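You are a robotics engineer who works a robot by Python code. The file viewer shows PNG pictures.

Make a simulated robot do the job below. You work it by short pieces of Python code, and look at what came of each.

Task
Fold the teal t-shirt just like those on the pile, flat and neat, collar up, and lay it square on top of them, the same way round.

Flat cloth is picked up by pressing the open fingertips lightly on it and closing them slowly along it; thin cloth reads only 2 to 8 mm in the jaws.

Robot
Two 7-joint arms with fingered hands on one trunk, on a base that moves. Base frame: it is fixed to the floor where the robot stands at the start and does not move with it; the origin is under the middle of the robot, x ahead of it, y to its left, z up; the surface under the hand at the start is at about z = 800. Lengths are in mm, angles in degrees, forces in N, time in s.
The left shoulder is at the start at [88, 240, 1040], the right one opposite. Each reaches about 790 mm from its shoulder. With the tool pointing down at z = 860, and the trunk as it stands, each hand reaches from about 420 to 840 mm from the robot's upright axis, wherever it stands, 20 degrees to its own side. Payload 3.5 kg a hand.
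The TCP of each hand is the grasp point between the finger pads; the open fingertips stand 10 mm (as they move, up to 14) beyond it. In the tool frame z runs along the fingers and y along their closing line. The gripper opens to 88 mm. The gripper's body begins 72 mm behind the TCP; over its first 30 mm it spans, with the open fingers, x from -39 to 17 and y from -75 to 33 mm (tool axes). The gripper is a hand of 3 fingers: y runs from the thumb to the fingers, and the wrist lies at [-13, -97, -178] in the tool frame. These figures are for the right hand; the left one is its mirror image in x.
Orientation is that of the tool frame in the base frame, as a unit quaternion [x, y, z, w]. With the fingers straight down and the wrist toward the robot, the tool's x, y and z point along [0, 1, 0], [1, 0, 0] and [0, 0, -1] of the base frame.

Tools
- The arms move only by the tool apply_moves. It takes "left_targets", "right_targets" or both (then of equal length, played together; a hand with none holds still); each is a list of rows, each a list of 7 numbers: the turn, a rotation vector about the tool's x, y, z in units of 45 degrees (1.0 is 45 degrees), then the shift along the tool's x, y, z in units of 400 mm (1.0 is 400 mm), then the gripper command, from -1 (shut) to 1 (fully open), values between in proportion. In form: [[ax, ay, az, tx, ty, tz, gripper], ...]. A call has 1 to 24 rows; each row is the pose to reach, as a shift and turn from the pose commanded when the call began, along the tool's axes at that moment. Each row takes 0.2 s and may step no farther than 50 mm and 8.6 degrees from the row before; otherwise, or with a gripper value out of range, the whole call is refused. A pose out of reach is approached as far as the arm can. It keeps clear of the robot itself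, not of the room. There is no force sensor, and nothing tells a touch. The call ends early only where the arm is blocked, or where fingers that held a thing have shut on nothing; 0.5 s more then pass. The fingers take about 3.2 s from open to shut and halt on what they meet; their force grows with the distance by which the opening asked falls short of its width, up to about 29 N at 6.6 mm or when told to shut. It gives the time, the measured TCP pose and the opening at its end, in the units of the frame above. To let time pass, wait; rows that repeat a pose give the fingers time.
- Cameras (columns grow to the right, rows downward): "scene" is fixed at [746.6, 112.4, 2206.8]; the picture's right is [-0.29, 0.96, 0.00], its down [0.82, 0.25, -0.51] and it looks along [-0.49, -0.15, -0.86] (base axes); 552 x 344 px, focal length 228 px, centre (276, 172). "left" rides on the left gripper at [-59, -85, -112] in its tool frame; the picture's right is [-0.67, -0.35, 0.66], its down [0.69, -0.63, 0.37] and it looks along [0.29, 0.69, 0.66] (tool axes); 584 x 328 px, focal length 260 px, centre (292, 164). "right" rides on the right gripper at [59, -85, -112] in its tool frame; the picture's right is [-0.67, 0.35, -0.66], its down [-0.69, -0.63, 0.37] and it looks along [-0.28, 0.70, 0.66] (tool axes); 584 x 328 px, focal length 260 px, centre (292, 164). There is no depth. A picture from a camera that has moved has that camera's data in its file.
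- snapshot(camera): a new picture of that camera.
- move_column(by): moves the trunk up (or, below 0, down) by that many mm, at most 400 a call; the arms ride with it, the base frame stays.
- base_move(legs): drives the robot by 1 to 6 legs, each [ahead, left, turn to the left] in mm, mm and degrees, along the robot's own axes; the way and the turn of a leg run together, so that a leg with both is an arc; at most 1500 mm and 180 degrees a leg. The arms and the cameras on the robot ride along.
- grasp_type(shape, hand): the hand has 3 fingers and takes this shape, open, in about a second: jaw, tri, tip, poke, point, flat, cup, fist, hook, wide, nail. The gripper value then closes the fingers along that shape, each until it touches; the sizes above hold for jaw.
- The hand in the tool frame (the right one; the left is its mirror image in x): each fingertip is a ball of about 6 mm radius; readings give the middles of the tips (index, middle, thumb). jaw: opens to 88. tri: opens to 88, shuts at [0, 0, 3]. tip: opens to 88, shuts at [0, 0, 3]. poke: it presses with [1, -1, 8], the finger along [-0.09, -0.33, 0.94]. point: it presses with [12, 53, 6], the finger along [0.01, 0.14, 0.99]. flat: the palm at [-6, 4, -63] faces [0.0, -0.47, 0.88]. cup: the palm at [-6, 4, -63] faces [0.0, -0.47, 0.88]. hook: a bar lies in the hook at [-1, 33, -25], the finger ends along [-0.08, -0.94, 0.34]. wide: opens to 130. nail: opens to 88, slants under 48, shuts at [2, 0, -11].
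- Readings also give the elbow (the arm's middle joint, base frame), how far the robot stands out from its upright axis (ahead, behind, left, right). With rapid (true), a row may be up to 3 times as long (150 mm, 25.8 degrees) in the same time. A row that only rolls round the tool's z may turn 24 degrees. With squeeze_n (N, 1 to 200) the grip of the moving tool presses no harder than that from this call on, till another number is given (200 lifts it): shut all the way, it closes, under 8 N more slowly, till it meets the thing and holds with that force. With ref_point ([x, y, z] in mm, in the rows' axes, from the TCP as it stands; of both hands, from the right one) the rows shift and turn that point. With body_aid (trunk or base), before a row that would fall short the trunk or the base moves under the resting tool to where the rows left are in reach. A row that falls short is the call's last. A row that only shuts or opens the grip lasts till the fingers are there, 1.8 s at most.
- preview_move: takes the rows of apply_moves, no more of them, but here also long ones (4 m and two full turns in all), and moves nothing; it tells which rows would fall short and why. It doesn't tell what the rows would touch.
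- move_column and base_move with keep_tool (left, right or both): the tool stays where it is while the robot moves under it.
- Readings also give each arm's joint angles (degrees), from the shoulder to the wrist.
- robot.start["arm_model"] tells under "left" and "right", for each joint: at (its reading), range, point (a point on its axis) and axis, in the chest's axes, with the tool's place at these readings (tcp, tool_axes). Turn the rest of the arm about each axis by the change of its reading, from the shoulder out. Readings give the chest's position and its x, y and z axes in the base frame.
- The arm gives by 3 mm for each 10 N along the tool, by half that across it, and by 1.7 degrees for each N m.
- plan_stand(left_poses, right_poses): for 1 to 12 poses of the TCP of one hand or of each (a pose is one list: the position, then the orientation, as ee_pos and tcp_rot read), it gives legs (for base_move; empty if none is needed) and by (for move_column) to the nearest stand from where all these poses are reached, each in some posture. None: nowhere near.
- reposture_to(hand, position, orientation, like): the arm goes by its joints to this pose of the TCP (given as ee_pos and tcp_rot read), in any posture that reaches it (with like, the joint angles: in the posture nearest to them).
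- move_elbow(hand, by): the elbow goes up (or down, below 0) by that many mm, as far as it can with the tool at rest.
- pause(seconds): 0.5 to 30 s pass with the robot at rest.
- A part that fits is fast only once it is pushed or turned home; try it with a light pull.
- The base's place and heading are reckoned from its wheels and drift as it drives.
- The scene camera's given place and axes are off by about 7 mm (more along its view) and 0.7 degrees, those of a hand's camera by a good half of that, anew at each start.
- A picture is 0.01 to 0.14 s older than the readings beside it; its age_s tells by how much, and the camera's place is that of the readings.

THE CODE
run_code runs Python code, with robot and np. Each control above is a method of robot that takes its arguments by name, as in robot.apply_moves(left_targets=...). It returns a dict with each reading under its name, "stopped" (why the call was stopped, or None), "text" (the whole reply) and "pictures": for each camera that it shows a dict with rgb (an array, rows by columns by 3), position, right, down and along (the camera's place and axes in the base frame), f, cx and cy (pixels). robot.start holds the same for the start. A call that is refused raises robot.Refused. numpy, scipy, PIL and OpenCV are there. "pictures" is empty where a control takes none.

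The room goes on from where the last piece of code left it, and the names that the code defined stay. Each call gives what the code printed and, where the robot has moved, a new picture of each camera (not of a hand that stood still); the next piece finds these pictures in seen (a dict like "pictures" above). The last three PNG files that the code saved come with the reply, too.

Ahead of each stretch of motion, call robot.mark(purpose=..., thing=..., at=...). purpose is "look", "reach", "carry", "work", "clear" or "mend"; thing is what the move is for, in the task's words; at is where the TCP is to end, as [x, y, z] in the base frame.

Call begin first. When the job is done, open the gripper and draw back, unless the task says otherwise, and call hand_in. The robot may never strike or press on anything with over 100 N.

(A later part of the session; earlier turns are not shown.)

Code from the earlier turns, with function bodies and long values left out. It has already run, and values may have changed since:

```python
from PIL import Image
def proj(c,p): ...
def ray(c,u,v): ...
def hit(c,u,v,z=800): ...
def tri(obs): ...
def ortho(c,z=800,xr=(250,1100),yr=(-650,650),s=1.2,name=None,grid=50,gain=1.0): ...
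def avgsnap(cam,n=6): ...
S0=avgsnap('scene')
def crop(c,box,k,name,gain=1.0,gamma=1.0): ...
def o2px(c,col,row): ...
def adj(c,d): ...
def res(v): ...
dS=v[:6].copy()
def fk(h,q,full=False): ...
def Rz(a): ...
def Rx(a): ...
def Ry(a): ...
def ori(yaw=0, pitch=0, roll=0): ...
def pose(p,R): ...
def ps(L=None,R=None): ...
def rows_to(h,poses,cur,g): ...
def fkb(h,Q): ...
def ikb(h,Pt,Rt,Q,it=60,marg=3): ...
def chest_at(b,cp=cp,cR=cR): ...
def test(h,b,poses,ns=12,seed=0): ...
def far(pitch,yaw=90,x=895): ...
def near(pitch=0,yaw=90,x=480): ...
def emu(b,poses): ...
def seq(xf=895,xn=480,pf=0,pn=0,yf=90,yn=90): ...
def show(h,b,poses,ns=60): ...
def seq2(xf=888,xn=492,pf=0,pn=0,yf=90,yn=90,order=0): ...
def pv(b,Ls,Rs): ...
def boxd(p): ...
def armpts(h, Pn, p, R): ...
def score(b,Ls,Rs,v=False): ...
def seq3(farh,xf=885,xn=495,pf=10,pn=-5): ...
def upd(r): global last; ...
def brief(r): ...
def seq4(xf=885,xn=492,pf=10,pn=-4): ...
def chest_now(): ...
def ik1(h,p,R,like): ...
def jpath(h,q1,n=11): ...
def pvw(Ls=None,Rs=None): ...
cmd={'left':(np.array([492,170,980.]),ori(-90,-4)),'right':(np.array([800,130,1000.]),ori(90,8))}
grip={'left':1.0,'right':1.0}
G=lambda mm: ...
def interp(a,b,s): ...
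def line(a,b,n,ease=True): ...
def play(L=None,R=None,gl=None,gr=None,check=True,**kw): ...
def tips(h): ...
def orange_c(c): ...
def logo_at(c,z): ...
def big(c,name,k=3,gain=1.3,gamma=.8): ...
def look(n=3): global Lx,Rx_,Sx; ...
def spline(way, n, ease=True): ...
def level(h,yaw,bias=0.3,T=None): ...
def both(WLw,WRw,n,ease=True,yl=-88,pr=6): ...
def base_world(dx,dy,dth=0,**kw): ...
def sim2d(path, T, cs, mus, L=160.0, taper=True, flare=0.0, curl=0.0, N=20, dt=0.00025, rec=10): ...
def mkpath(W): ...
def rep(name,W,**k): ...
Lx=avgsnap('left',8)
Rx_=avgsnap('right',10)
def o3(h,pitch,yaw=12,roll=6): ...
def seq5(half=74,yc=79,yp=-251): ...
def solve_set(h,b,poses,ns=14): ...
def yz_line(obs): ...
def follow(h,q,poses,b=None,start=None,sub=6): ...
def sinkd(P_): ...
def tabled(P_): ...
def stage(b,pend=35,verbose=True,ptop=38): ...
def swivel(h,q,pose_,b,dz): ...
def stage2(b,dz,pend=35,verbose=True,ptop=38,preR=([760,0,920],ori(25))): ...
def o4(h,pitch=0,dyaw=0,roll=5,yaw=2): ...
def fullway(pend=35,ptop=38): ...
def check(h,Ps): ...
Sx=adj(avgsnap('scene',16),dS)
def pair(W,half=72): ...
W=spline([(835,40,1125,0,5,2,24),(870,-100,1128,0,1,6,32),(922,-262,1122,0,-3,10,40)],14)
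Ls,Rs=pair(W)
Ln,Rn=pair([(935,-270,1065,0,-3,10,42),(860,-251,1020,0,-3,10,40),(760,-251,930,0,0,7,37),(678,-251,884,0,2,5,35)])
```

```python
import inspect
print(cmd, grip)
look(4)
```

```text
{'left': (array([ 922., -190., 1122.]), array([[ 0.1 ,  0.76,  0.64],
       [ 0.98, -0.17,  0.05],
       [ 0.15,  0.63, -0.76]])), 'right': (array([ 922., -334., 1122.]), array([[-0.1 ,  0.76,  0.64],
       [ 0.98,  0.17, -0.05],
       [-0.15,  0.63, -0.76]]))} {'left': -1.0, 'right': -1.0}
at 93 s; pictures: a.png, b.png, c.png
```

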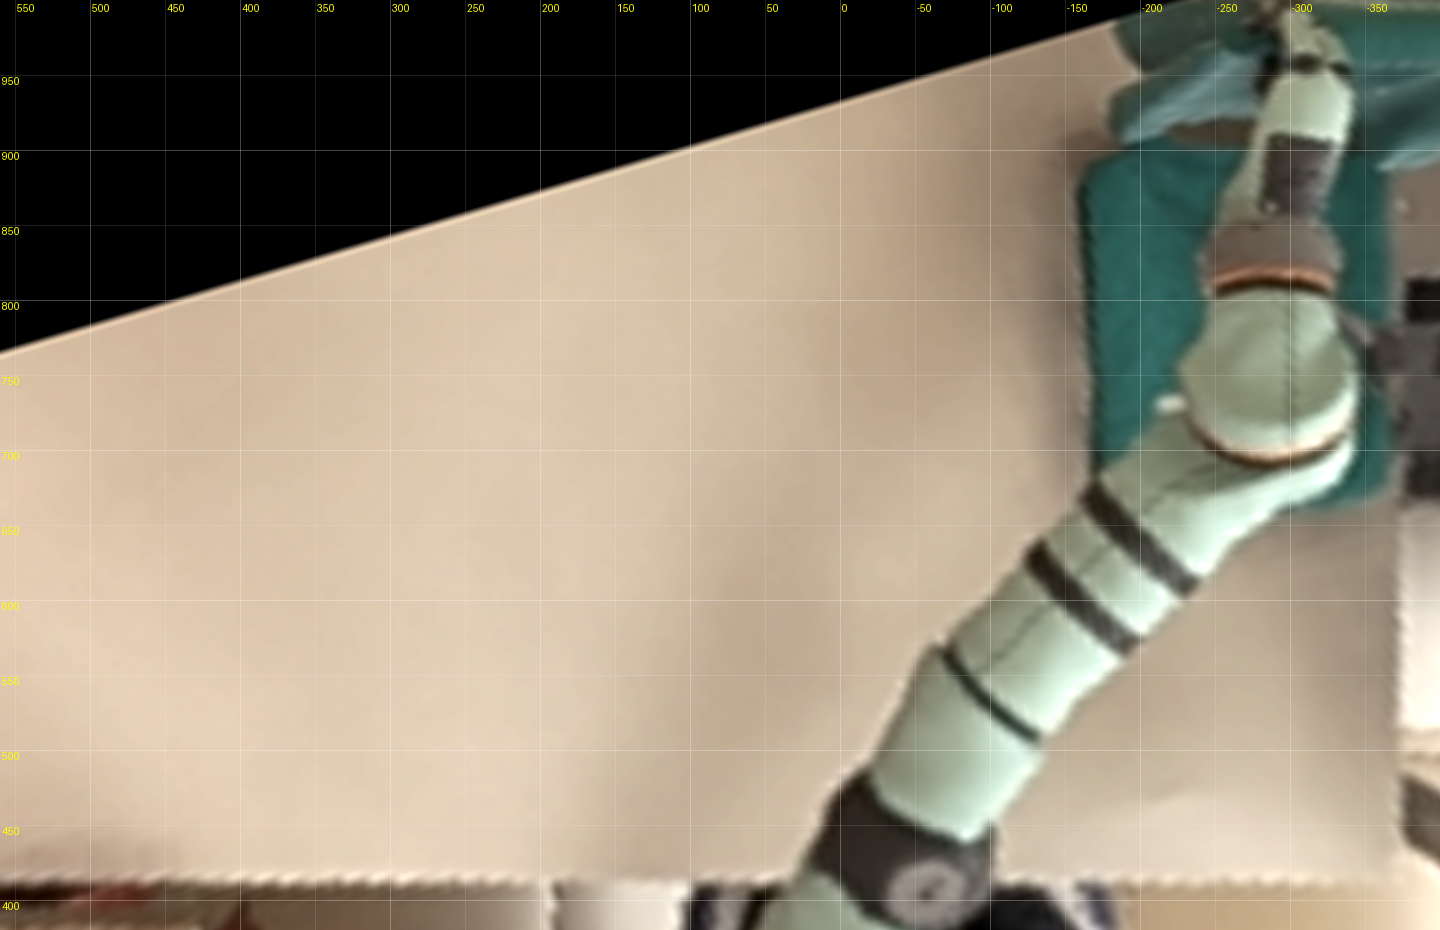

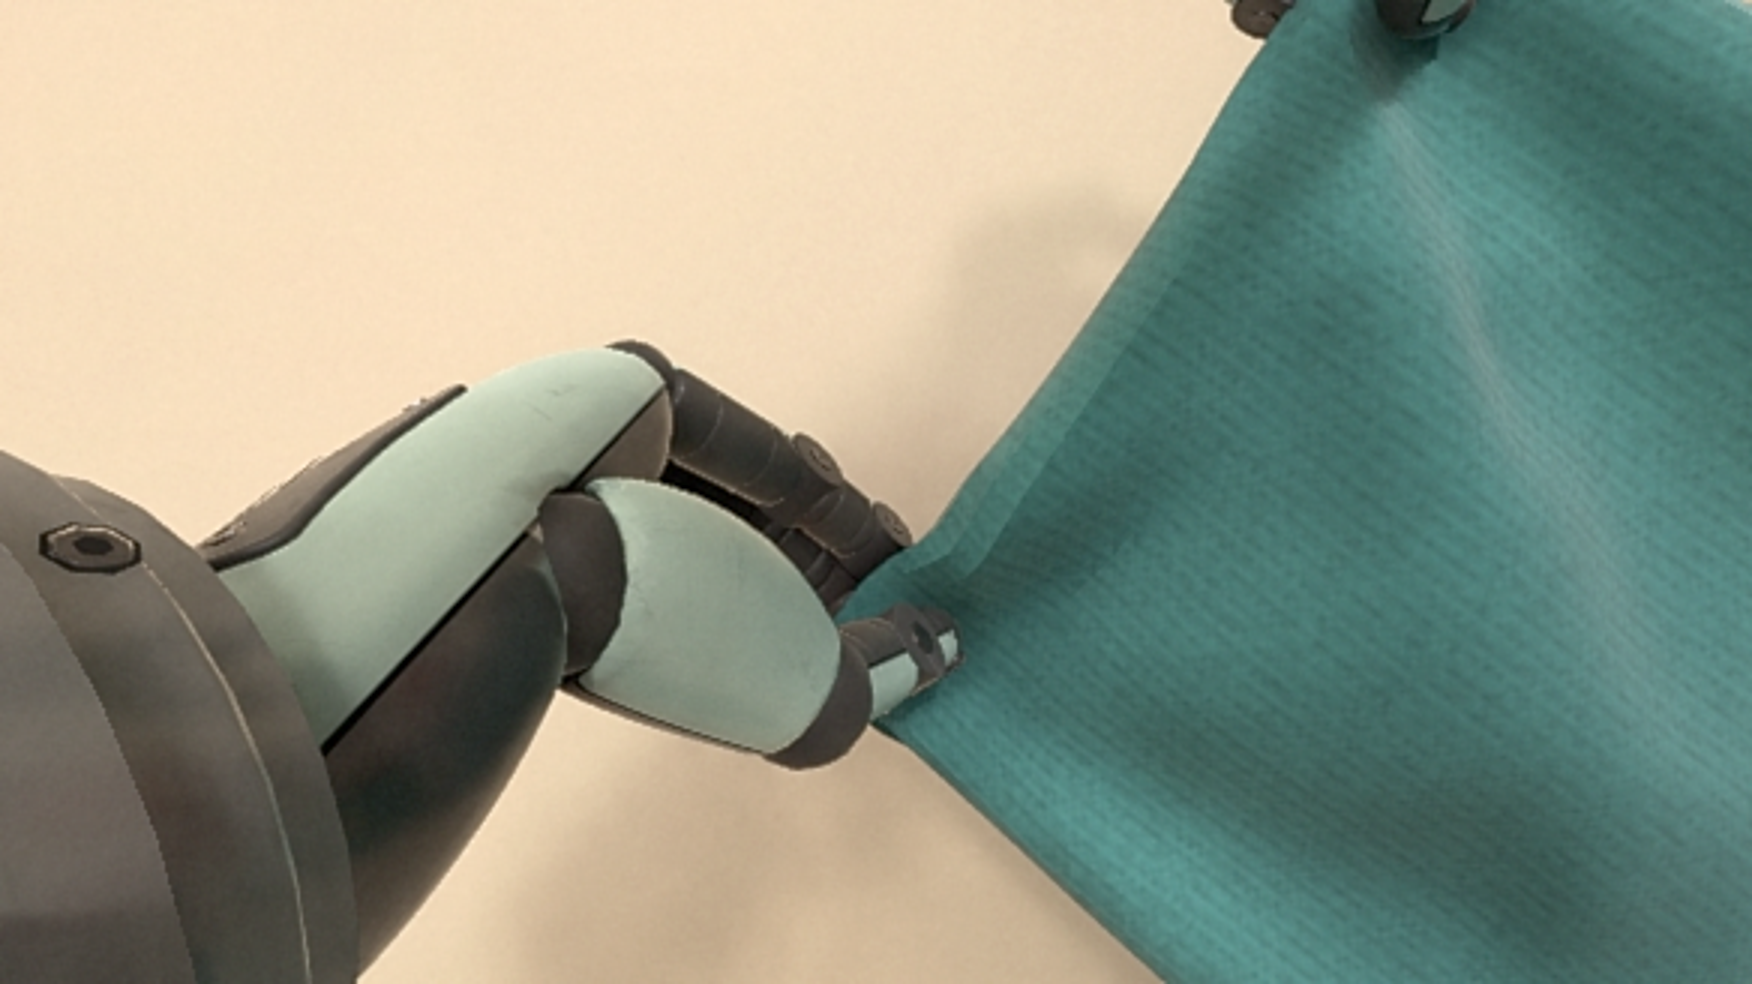

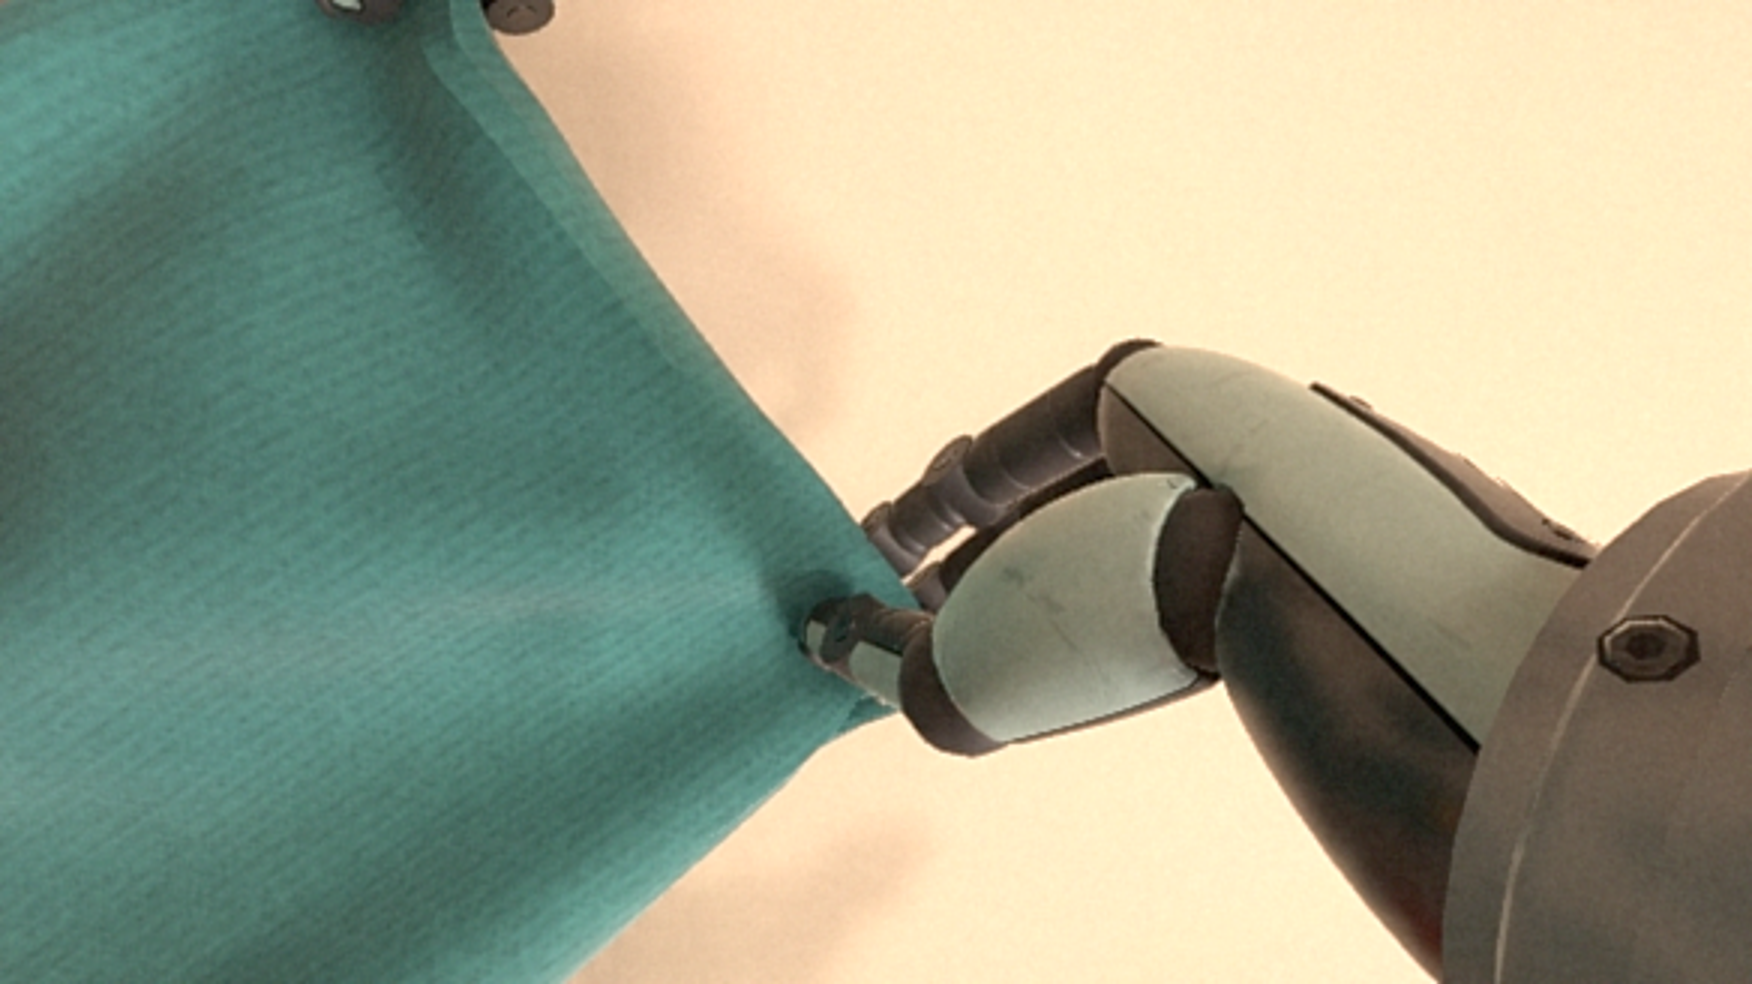

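```python
uv,_=proj(Sx,np.array([[922,-262,1122],[900,-250,860],[660,-250,860]])); print(uv)
im=Image.fromarray(Sx['rgb']).crop((110,300-40,230,344)).resize((1440,1008),Image.BICUBIC); im.save('a.png')
ortho(adj(S0,dS),z=858,xr=(620,960),yr=(-400,-100),s=3,name='b.png',gain=1.3)
Image.fromarray(Sx['rgb']).resize((1656,1032),Image.BICUBIC).save('c.png')
```

```text
[[167.91 327.56]
 [193.29 319.58]
 [213.8  269.55]]
at 93 s; pictures: a.png, b.png, c.png
```

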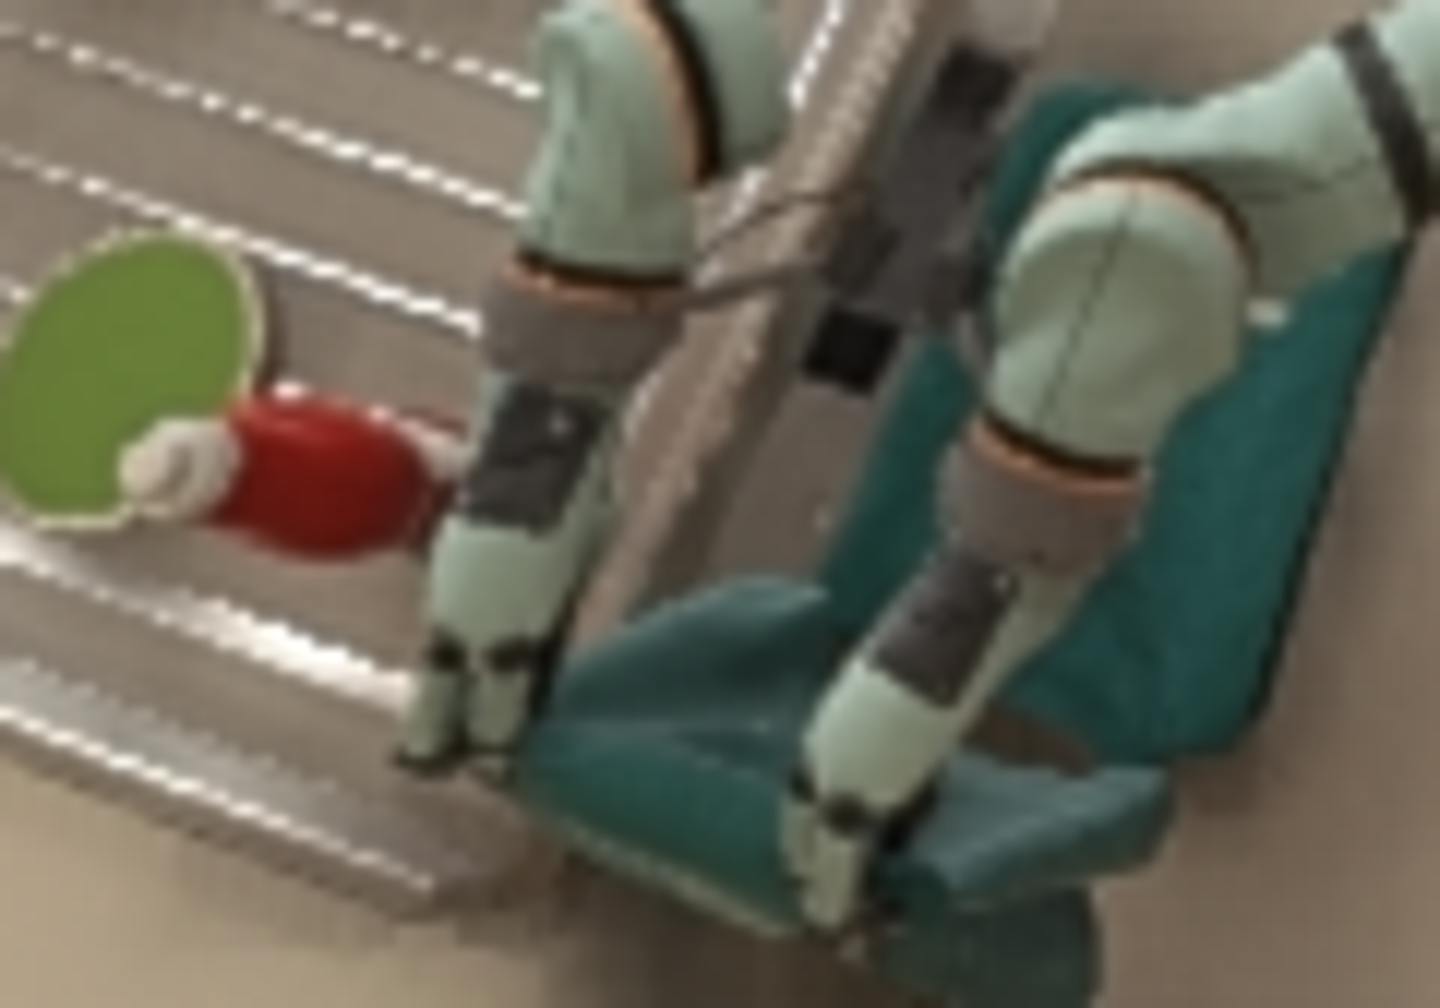

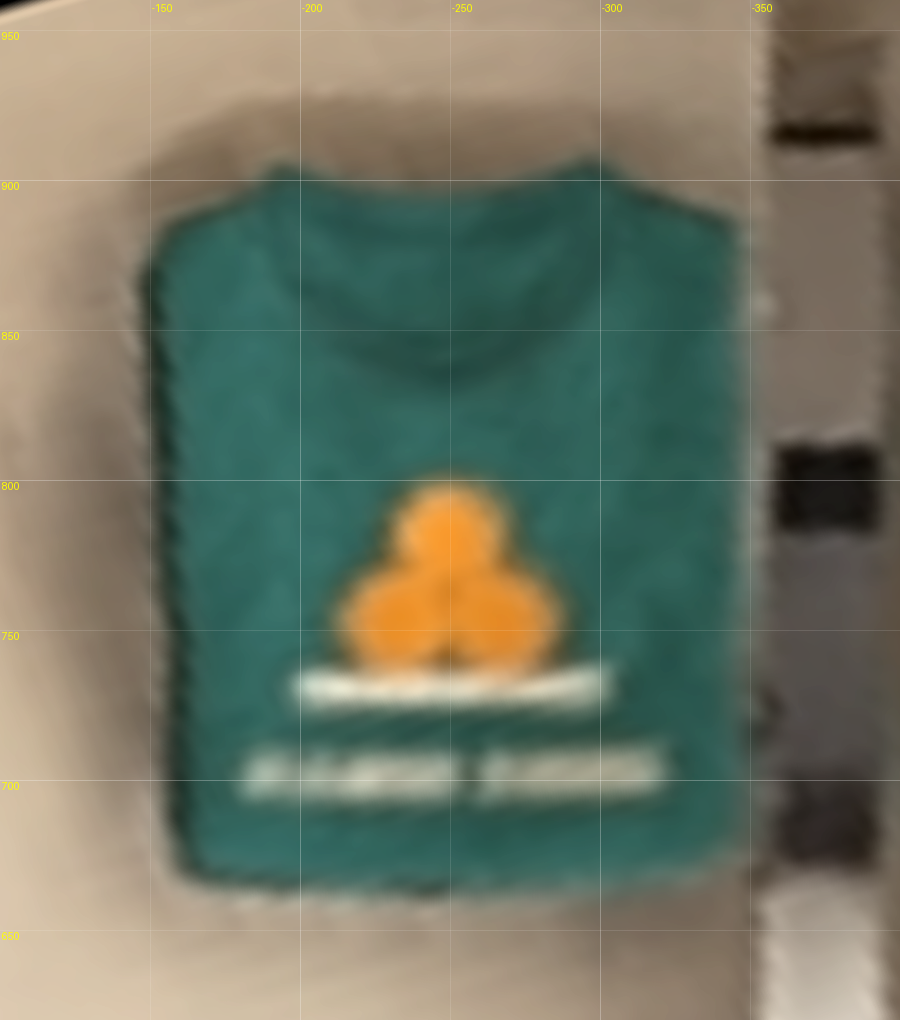

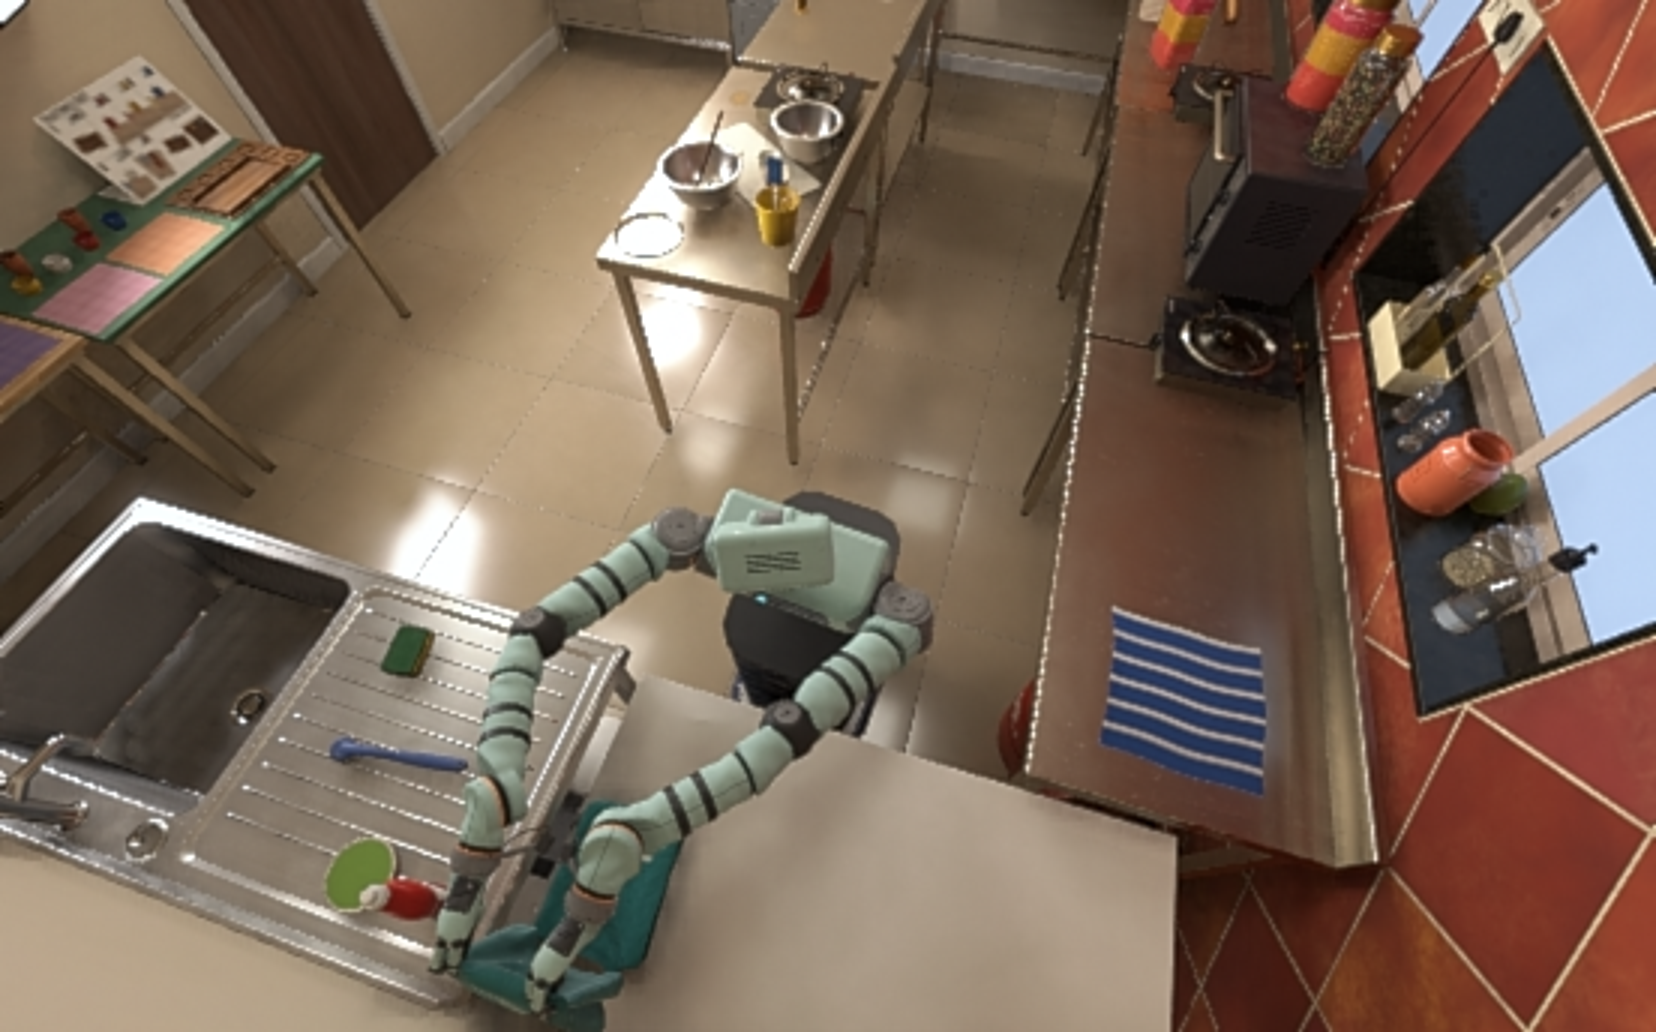

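```python
way=[(922,-262,1122,0,-3,10,40),(930,-267,1072,0,-3,10,42),(860,-253,1030,0,-3,10,40),(765,-251,945,0,0,7,37),(692,-251,892,0,2,5,35)]
W=spline(way,13)
print(W.round(1)); print(np.linalg.norm(np.diff(np.vstack([way[0],W])[:,:3],axis=0),axis=1).round())
Ls,Rs=pair(W)
check('right',Rs); check('left',Ls)
print(pvw(Ls,Rs))
```

```text
[[ 927.5 -264.7 1103.6    0.    -3.    10.    41. ]
 [ 929.9 -266.7 1082.4    0.    -3.    10.    41.8]
 [ 926.8 -266.2 1064.     0.    -3.    10.    41.9]
 [ 902.3 -260.1 1049.5    0.    -3.    10.    41.2]
 [ 867.7 -253.6 1034.7    0.    -3.    10.    40.2]
 [ 841.  -252.3 1014.9    0.    -2.8    9.8   39.4]
 [ 816.1 -251.6  992.     0.    -2.     9.    38.6]
 [ 791.9 -251.2  968.7    0.    -1.     8.    37.8]
 [ 768.  -251.   947.4    0.    -0.1    7.1   37.1]
 [ 744.8 -251.   929.3    0.     0.6    6.4   36.4]
 [ 723.7 -251.   913.8    0.     1.2    5.8   35.8]
 [ 705.8 -251.   901.3    0.     1.6    5.4   35.4]
 [ 692.  -251.   892.     0.     2.     5.    35. ]]
[19. 21. 19. 29. 38. 33. 34. 34. 32. 29. 26. 22. 17.]
right [ 927. -337. 1104.] [108.  48. -67.  56.  60. -41.  45.] e 0.0 elbow [ 480. -461. 1112.] sink 143.0 table 241.0
right [ 930. -339. 1082.] [105.  48. -67.  58.  54. -39.  49.] e 0.0 elbow [ 480. -466. 1099.] sink 136.0 table 234.0
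right [ 927. -338. 1064.] [103.  49. -67.  61.  50. -39.  53.] e 0.0 elbow [ 479. -473. 1088.] sink 129.0 table 227.0
right [ 902. -332. 1049.] [100.  53. -65.  71.  46. -44.  61.] e 0.0 elbow [ 468. -494. 1079.] sink 123.0 table 222.0
right [ 868. -326. 1035.] [ 96.  57. -64.  84.  44. -52.  68.] e 0.0 elbow [ 454. -517. 1072.] sink 119.0 table 218.0
right [ 841. -324. 1015.] [ 93.  60. -63.  92.  42. -56.  74.] e 0.0 elbow [ 441. -534. 1063.] sink 113.0 table 211.0
right [ 816. -324.  992.] [ 89.  63. -62.  99.  40. -59.  80.] e 0.0 elbow [ 429. -548. 1052.] sink 104.0 table 202.0
right [ 792. -323.  969.] [ 85.  65. -61. 106.  37. -61.  85.] e 0.0 elbow [ 417. -560. 1040.] sink 93.0 table 190.0
right [ 768. -323.  947.] [ 81.  67. -60. 111.  35. -64.  90.] e 0.0 elbow [ 405. -571. 1030.] sink 83.0 table 180.0
right [ 745. -323.  929.] [ 77.  69. -60. 116.  33. -66.  94.] e 0.0 elbow [ 393. -580. 1022.] sink 70.0 table 168.0
right [ 724. -323.  914.] [ 74.  70. -59. 121.  31. -68.  98.] e 0.0 elbow [ 382. -587. 1016.] sink 59.0 table 154.0
right [ 706. -323.  901.] [ 71.  71. -59. 124.  29. -70. 100.] e 0.0 elbow [ 373. -593. 1010.] sink 50.0 table 143.0
right [ 692. -323.  892.] [ 69.  72. -59. 127.  28. -71. 102.] e 0.0 elbow [ 366. -597. 1006.] sink 43.0 table 134.0
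left [ 927. -193. 1104.] [123.  12. -87.  24.  60. -51.  69.] e 0.0 elbow [ 514.   -1. 1131.] sink 247.0 table 246.0
left [ 930. -195. 1082.] [122.  13. -89.  27.  56. -51.  75.] e 0.0 elbow [ 519.    5. 1122.] sink 227.0 table 243.0
left [ 927. -194. 1064.] [120.  16. -90.  34.  53. -53.  82.] e 0.0 elbow [ 525.   18. 1119.] sink 213.0 table 241.0
left [ 902. -188. 1049.] [120.  23. -91.  52.  51. -62.  93.] e 0.0 elbow [ 534.   56. 1129.] sink 208.0 table 243.0
left [ 868. -182. 1035.] [120.  29. -91.  67.  52. -72. 101.] e 0.0 elbow [ 538.   86. 1135.] sink 203.0 table 245.0
left [ 841. -180. 1015.] [118.  32. -91.  76.  52. -78. 108.] e 0.0 elbow [ 540.  100. 1133.] sink 193.0 table 244.0
left [ 816. -180.  992.] [117.  33. -91.  84.  52. -84. 115.] e 0.0 elbow [ 542.  110. 1126.] sink 181.0 table 225.0
left [ 792. -179.  969.] [115.  34. -91.  90.  52. -90. 122.] e 0.0 elbow [ 544.  116. 1117.] sink 171.0 table 204.0
left [ 768. -179.  947.] [113.  34. -91.  95.  52. -95. 128.] e 0.0 elbow [ 546.  120. 1107.] sink 162.0 table 184.0
left [ 745. -179.  929.] [ 111.   34.  -91.  100.   53. -101.  134.] e 0.0 elbow [ 547.  121. 1097.] sink 156.0 table 168.0
left [ 724. -179.  914.] [ 109.   33.  -91.  104.   54. -106.  139.] e 0.0 elbow [ 548.  121. 1088.] sink 152.0 table 154.0
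left [ 706. -179.  901.] [ 108.   32.  -91.  107.   55. -110.  143.] e 0.0 elbow [ 549.  120. 1079.] sink 149.0 table 143.0
left [ 692. -179.  892.] [ 107.   32.  -91.  109.   56. -113.  146.] e 0.0 elbow [ 550.  119. 1071.] sink 147.0 table 134.0
['every row is in reach']
at 93 s; pictures: scene
```

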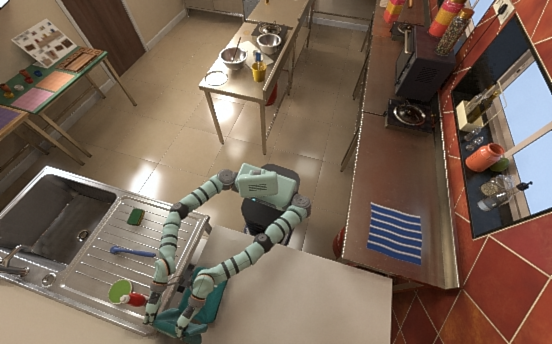

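```python
robot.mark(purpose='carry',thing='teal t-shirt onto the pile',at=[692,-179,892])
r=play(Ls[:6],Rs[:6])
look(3)
crop(Sx,(140,250,250,344),12,'a.png',gain=1.3)
```

```text
t 95.2 stopped None base [115.3, -97.3, -4.7] chest [168.1, -102.1, 1047.0]
left [840.2, -181.4, 1015.5] gap 5.3 q [119.9, 31.7, -92.1, 77.1, 52.9, -78.6, 109.5] elbow [536.0, 102.0, 1140.0] tips [[-4.5, 10.4, 3.1], [8.0, 8.4, 3.3], [-3.0, -2.9, -0.8]]
right [840.4, -324.8, 1014.4] gap 2.9 q [93.8, 61.6, -64.2, 93.2, 42.0, -55.7, 75.7] elbow [436.0, -535.0, 1070.0] tips [[4.8, 12.3, 4.6], [-10.6, 6.6, 2.6], [3.6, -1.9, 0.1]]
left dev [-0.8 -1.1  0.6] [-0.1 -0.  -0.1]
right dev [-0.6 -0.5 -0.5] [ 0.  -0.1 -0.1]
at 95 s; pictures: scene, right, left, b.png, c.png, a.png
```

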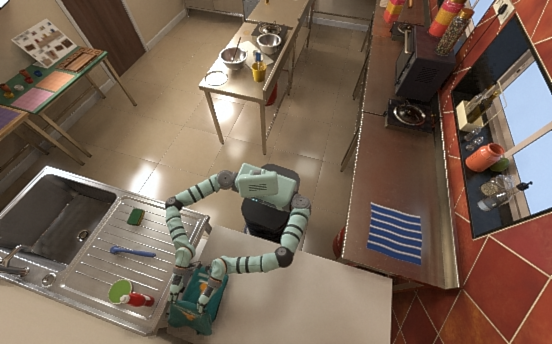

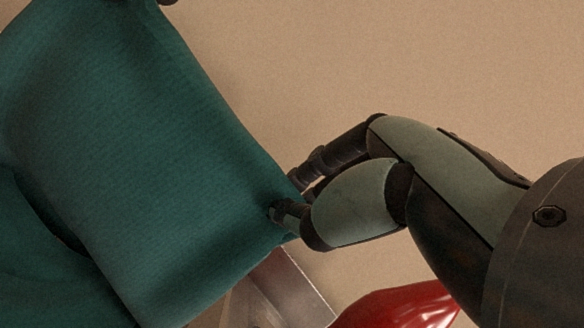

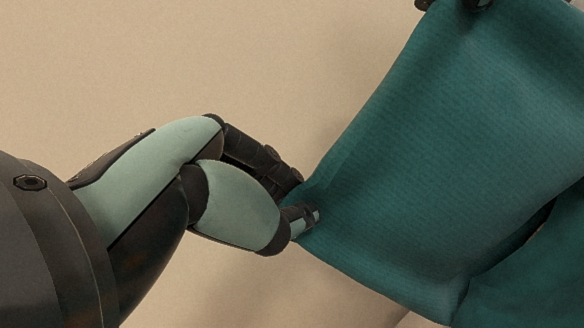

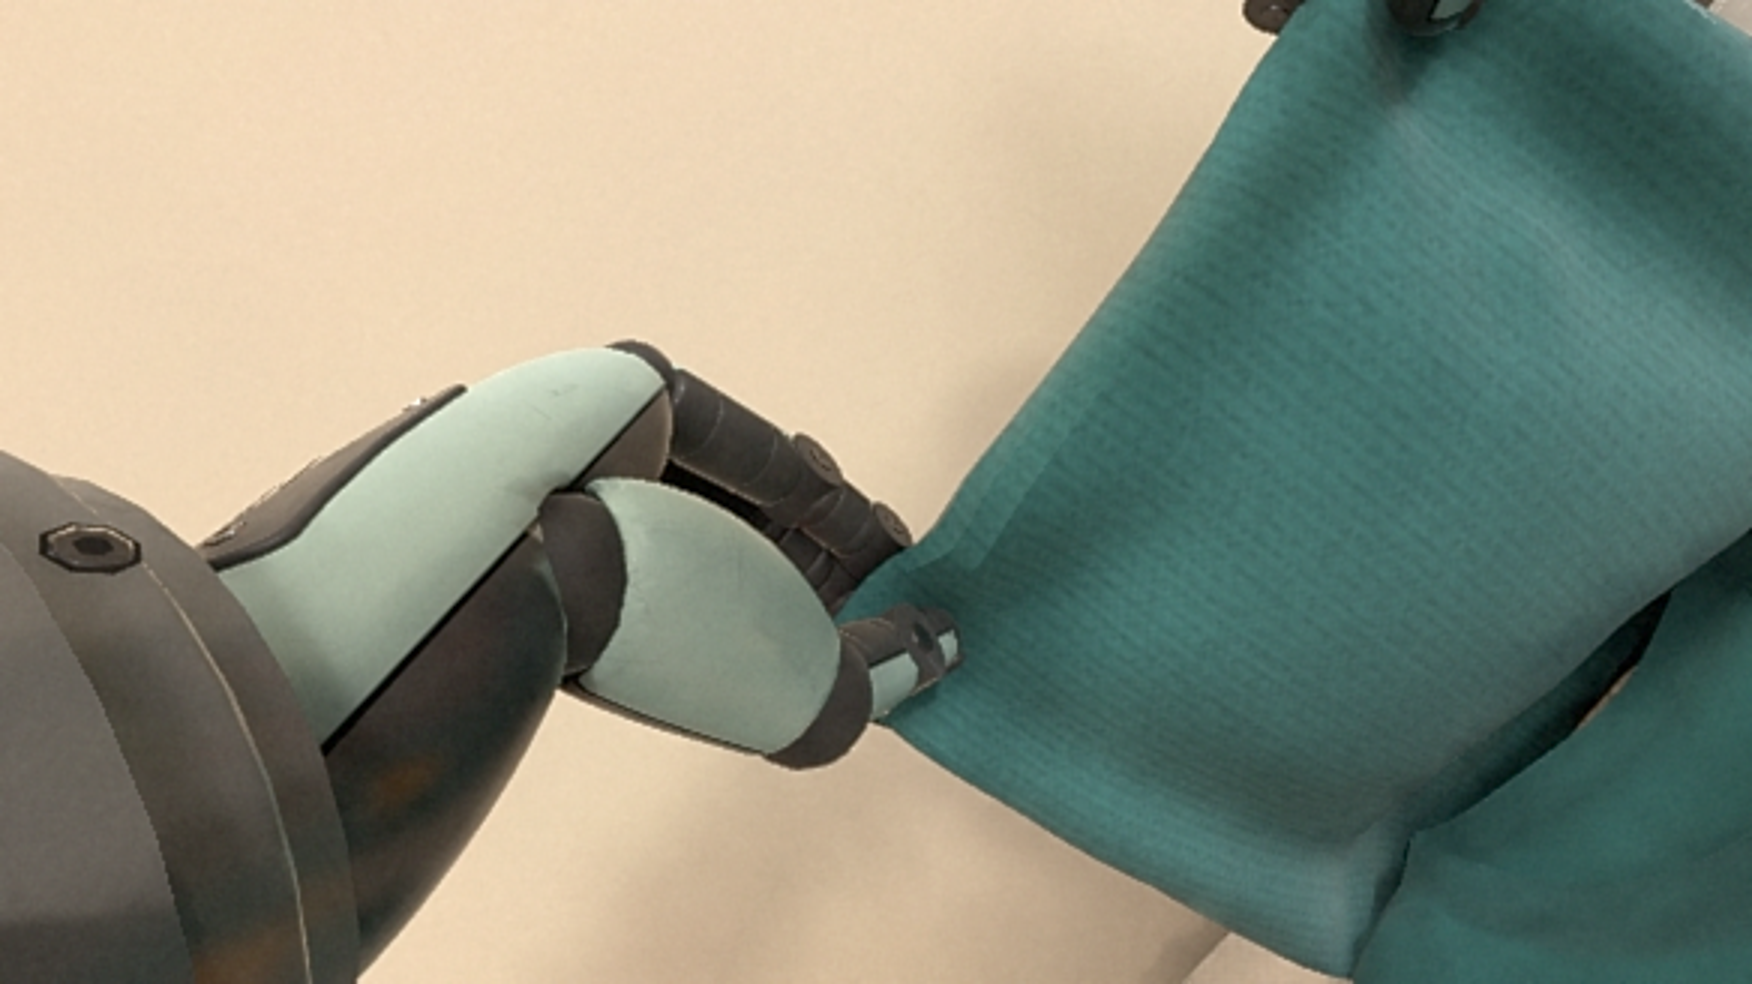

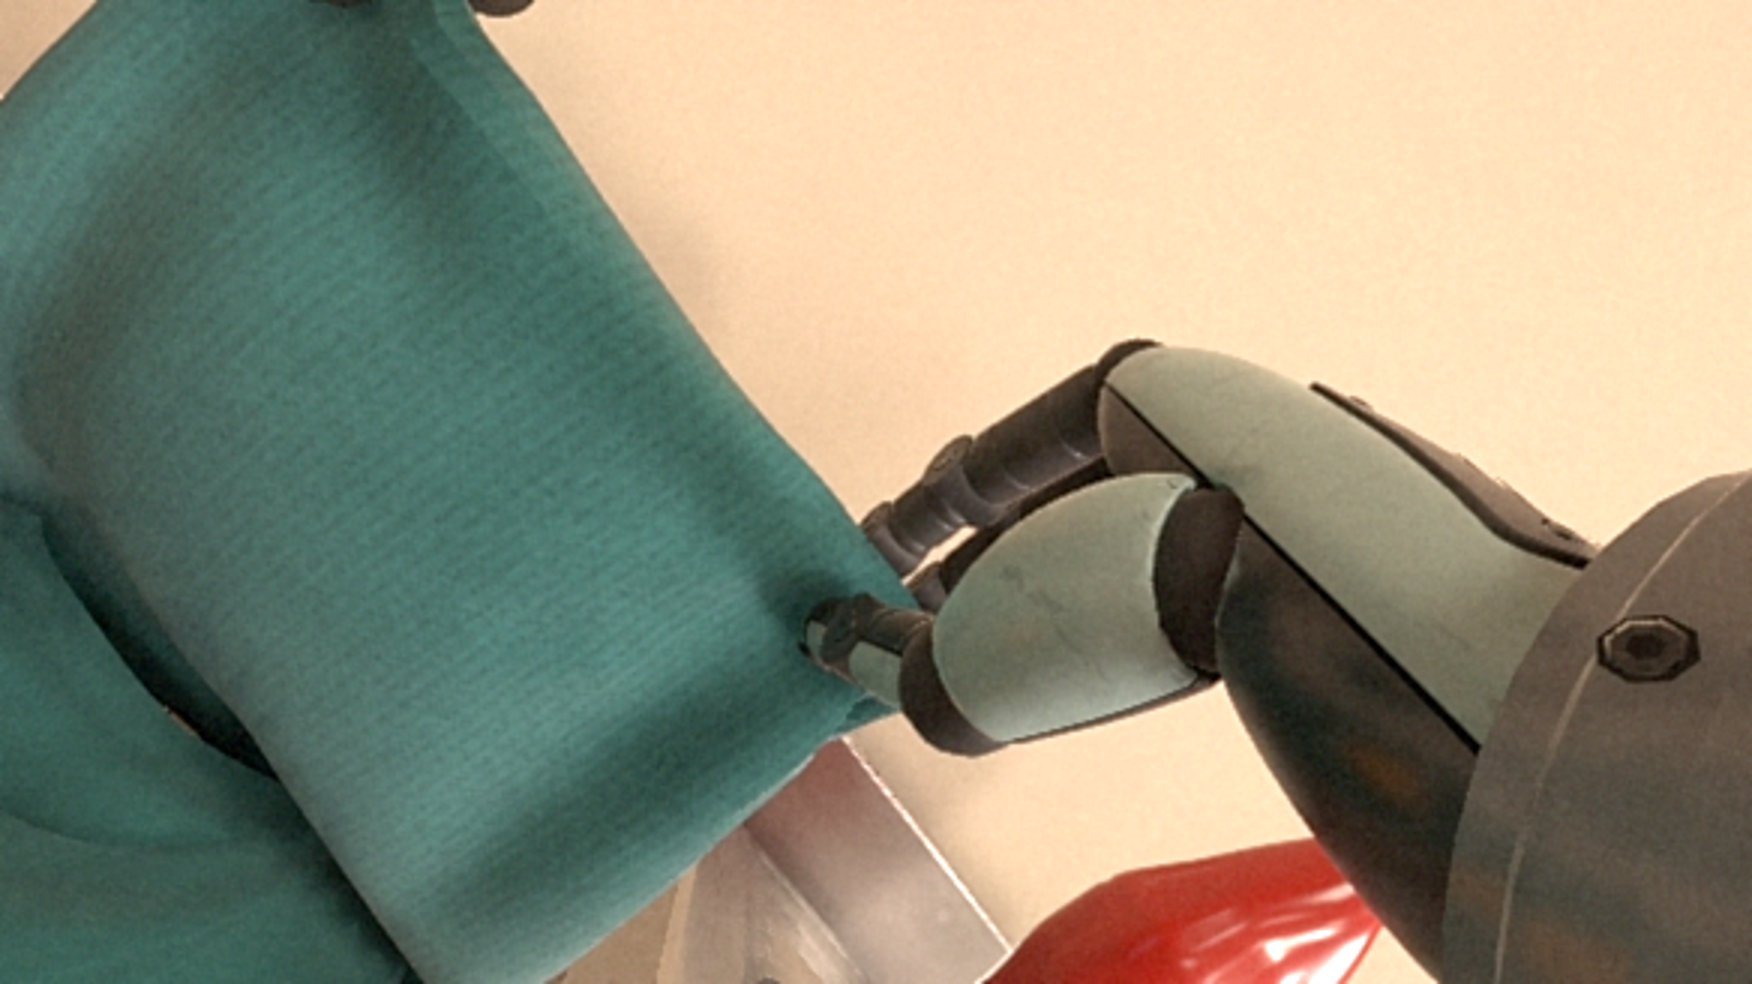

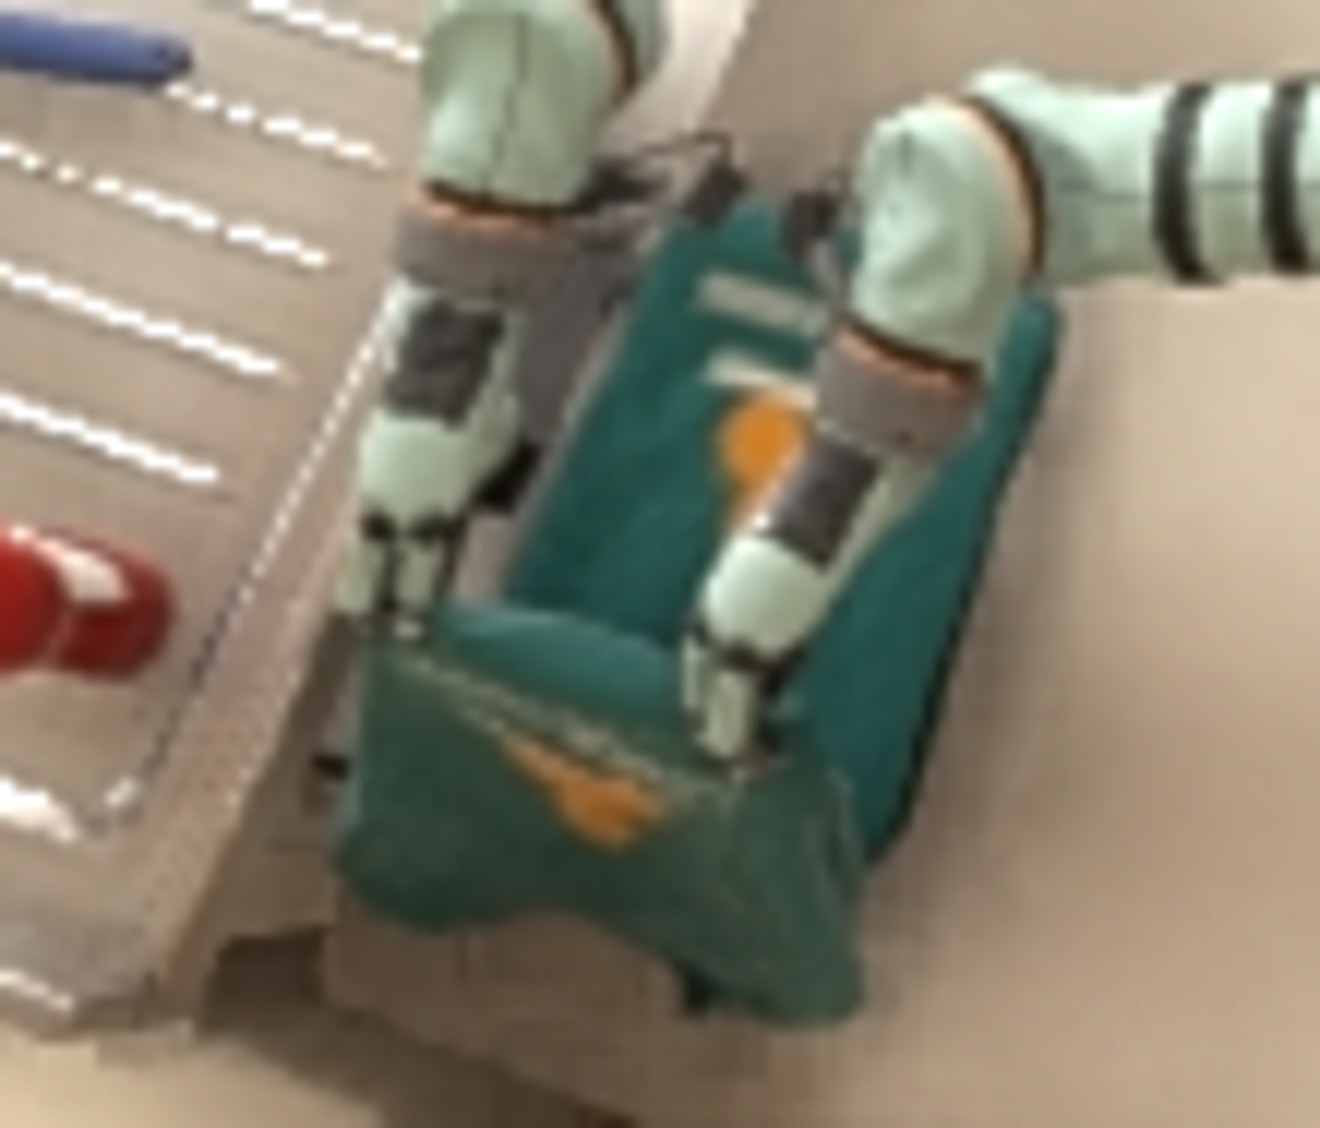

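```python
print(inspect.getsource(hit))
for z in (850,860,870,880):
    print(z,'L edge',hit(Lx,(1352/3,975/3),z).round(), 'pile collar tip',hit(Lx,(1410/3,835/3),z).round(),'R edge',hit(Rx_,(545/3,984/3),z).round(), hit(Rx_,(420/3,980/3),z).round())
ortho(Sx,z=860,xr=(620,1020),yr=(-420,-100),s=3,name='a.png',gain=1.4)
ortho(Lx,z=860,xr=(780,1020),yr=(-420,-100),s=3,name='b.png',gain=1.4)
ortho(Rx_,z=860,xr=(780,1020),yr=(-420,-100),s=3,name='c.png',gain=1.8)
```

```text
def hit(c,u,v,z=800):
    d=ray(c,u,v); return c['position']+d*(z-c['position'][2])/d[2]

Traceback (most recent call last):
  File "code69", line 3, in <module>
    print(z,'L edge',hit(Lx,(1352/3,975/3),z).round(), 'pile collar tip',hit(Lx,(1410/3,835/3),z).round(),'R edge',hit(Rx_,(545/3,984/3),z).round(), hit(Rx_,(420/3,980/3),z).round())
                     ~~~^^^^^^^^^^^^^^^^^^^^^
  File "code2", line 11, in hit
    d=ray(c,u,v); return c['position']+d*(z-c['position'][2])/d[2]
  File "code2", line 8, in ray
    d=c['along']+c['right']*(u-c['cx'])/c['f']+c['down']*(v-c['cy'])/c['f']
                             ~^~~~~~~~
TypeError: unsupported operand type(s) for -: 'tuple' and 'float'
at 95 s; pictures: none, as the robot has not moved
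```

```python
for z in (850,860,870,880):
    print(z,'L edge',hit(Lx,1352/3,975/3,z).round(), 'pile collar tip',hit(Lx,1410/3,835/3,z).round(),'R edge',hit(Rx_,545/3,984/3,z).round(), hit(Rx_,420/3,980/3,z).round())
ortho(Sx,z=860,xr=(620,1020),yr=(-420,-100),s=3,name='a.png',gain=1.4)
ortho(Lx,z=860,xr=(780,1020),yr=(-420,-100),s=3,name='b.png',gain=1.4)
ortho(Rx_,z=860,xr=(780,1020),yr=(-420,-100),s=3,name='c.png',gain=1.8)
```

```text
850 L edge [ 895. -158.  850.] pile collar tip [ 913. -197.  850.] R edge [ 927. -393.  850.] [ 896. -355.  850.]
860 L edge [ 884. -162.  860.] pile collar tip [ 902. -198.  860.] R edge [ 915. -387.  860.] [ 886. -351.  860.]
870 L edge [ 874. -166.  870.] pile collar tip [ 890. -200.  870.] R edge [ 903. -381.  870.] [ 875. -347.  870.]
880 L edge [ 864. -170.  880.] pile collar tip [ 879. -202.  880.] R edge [ 891. -375.  880.] [ 865. -343.  880.]
at 95 s; pictures: a.png, b.png, c.png
```

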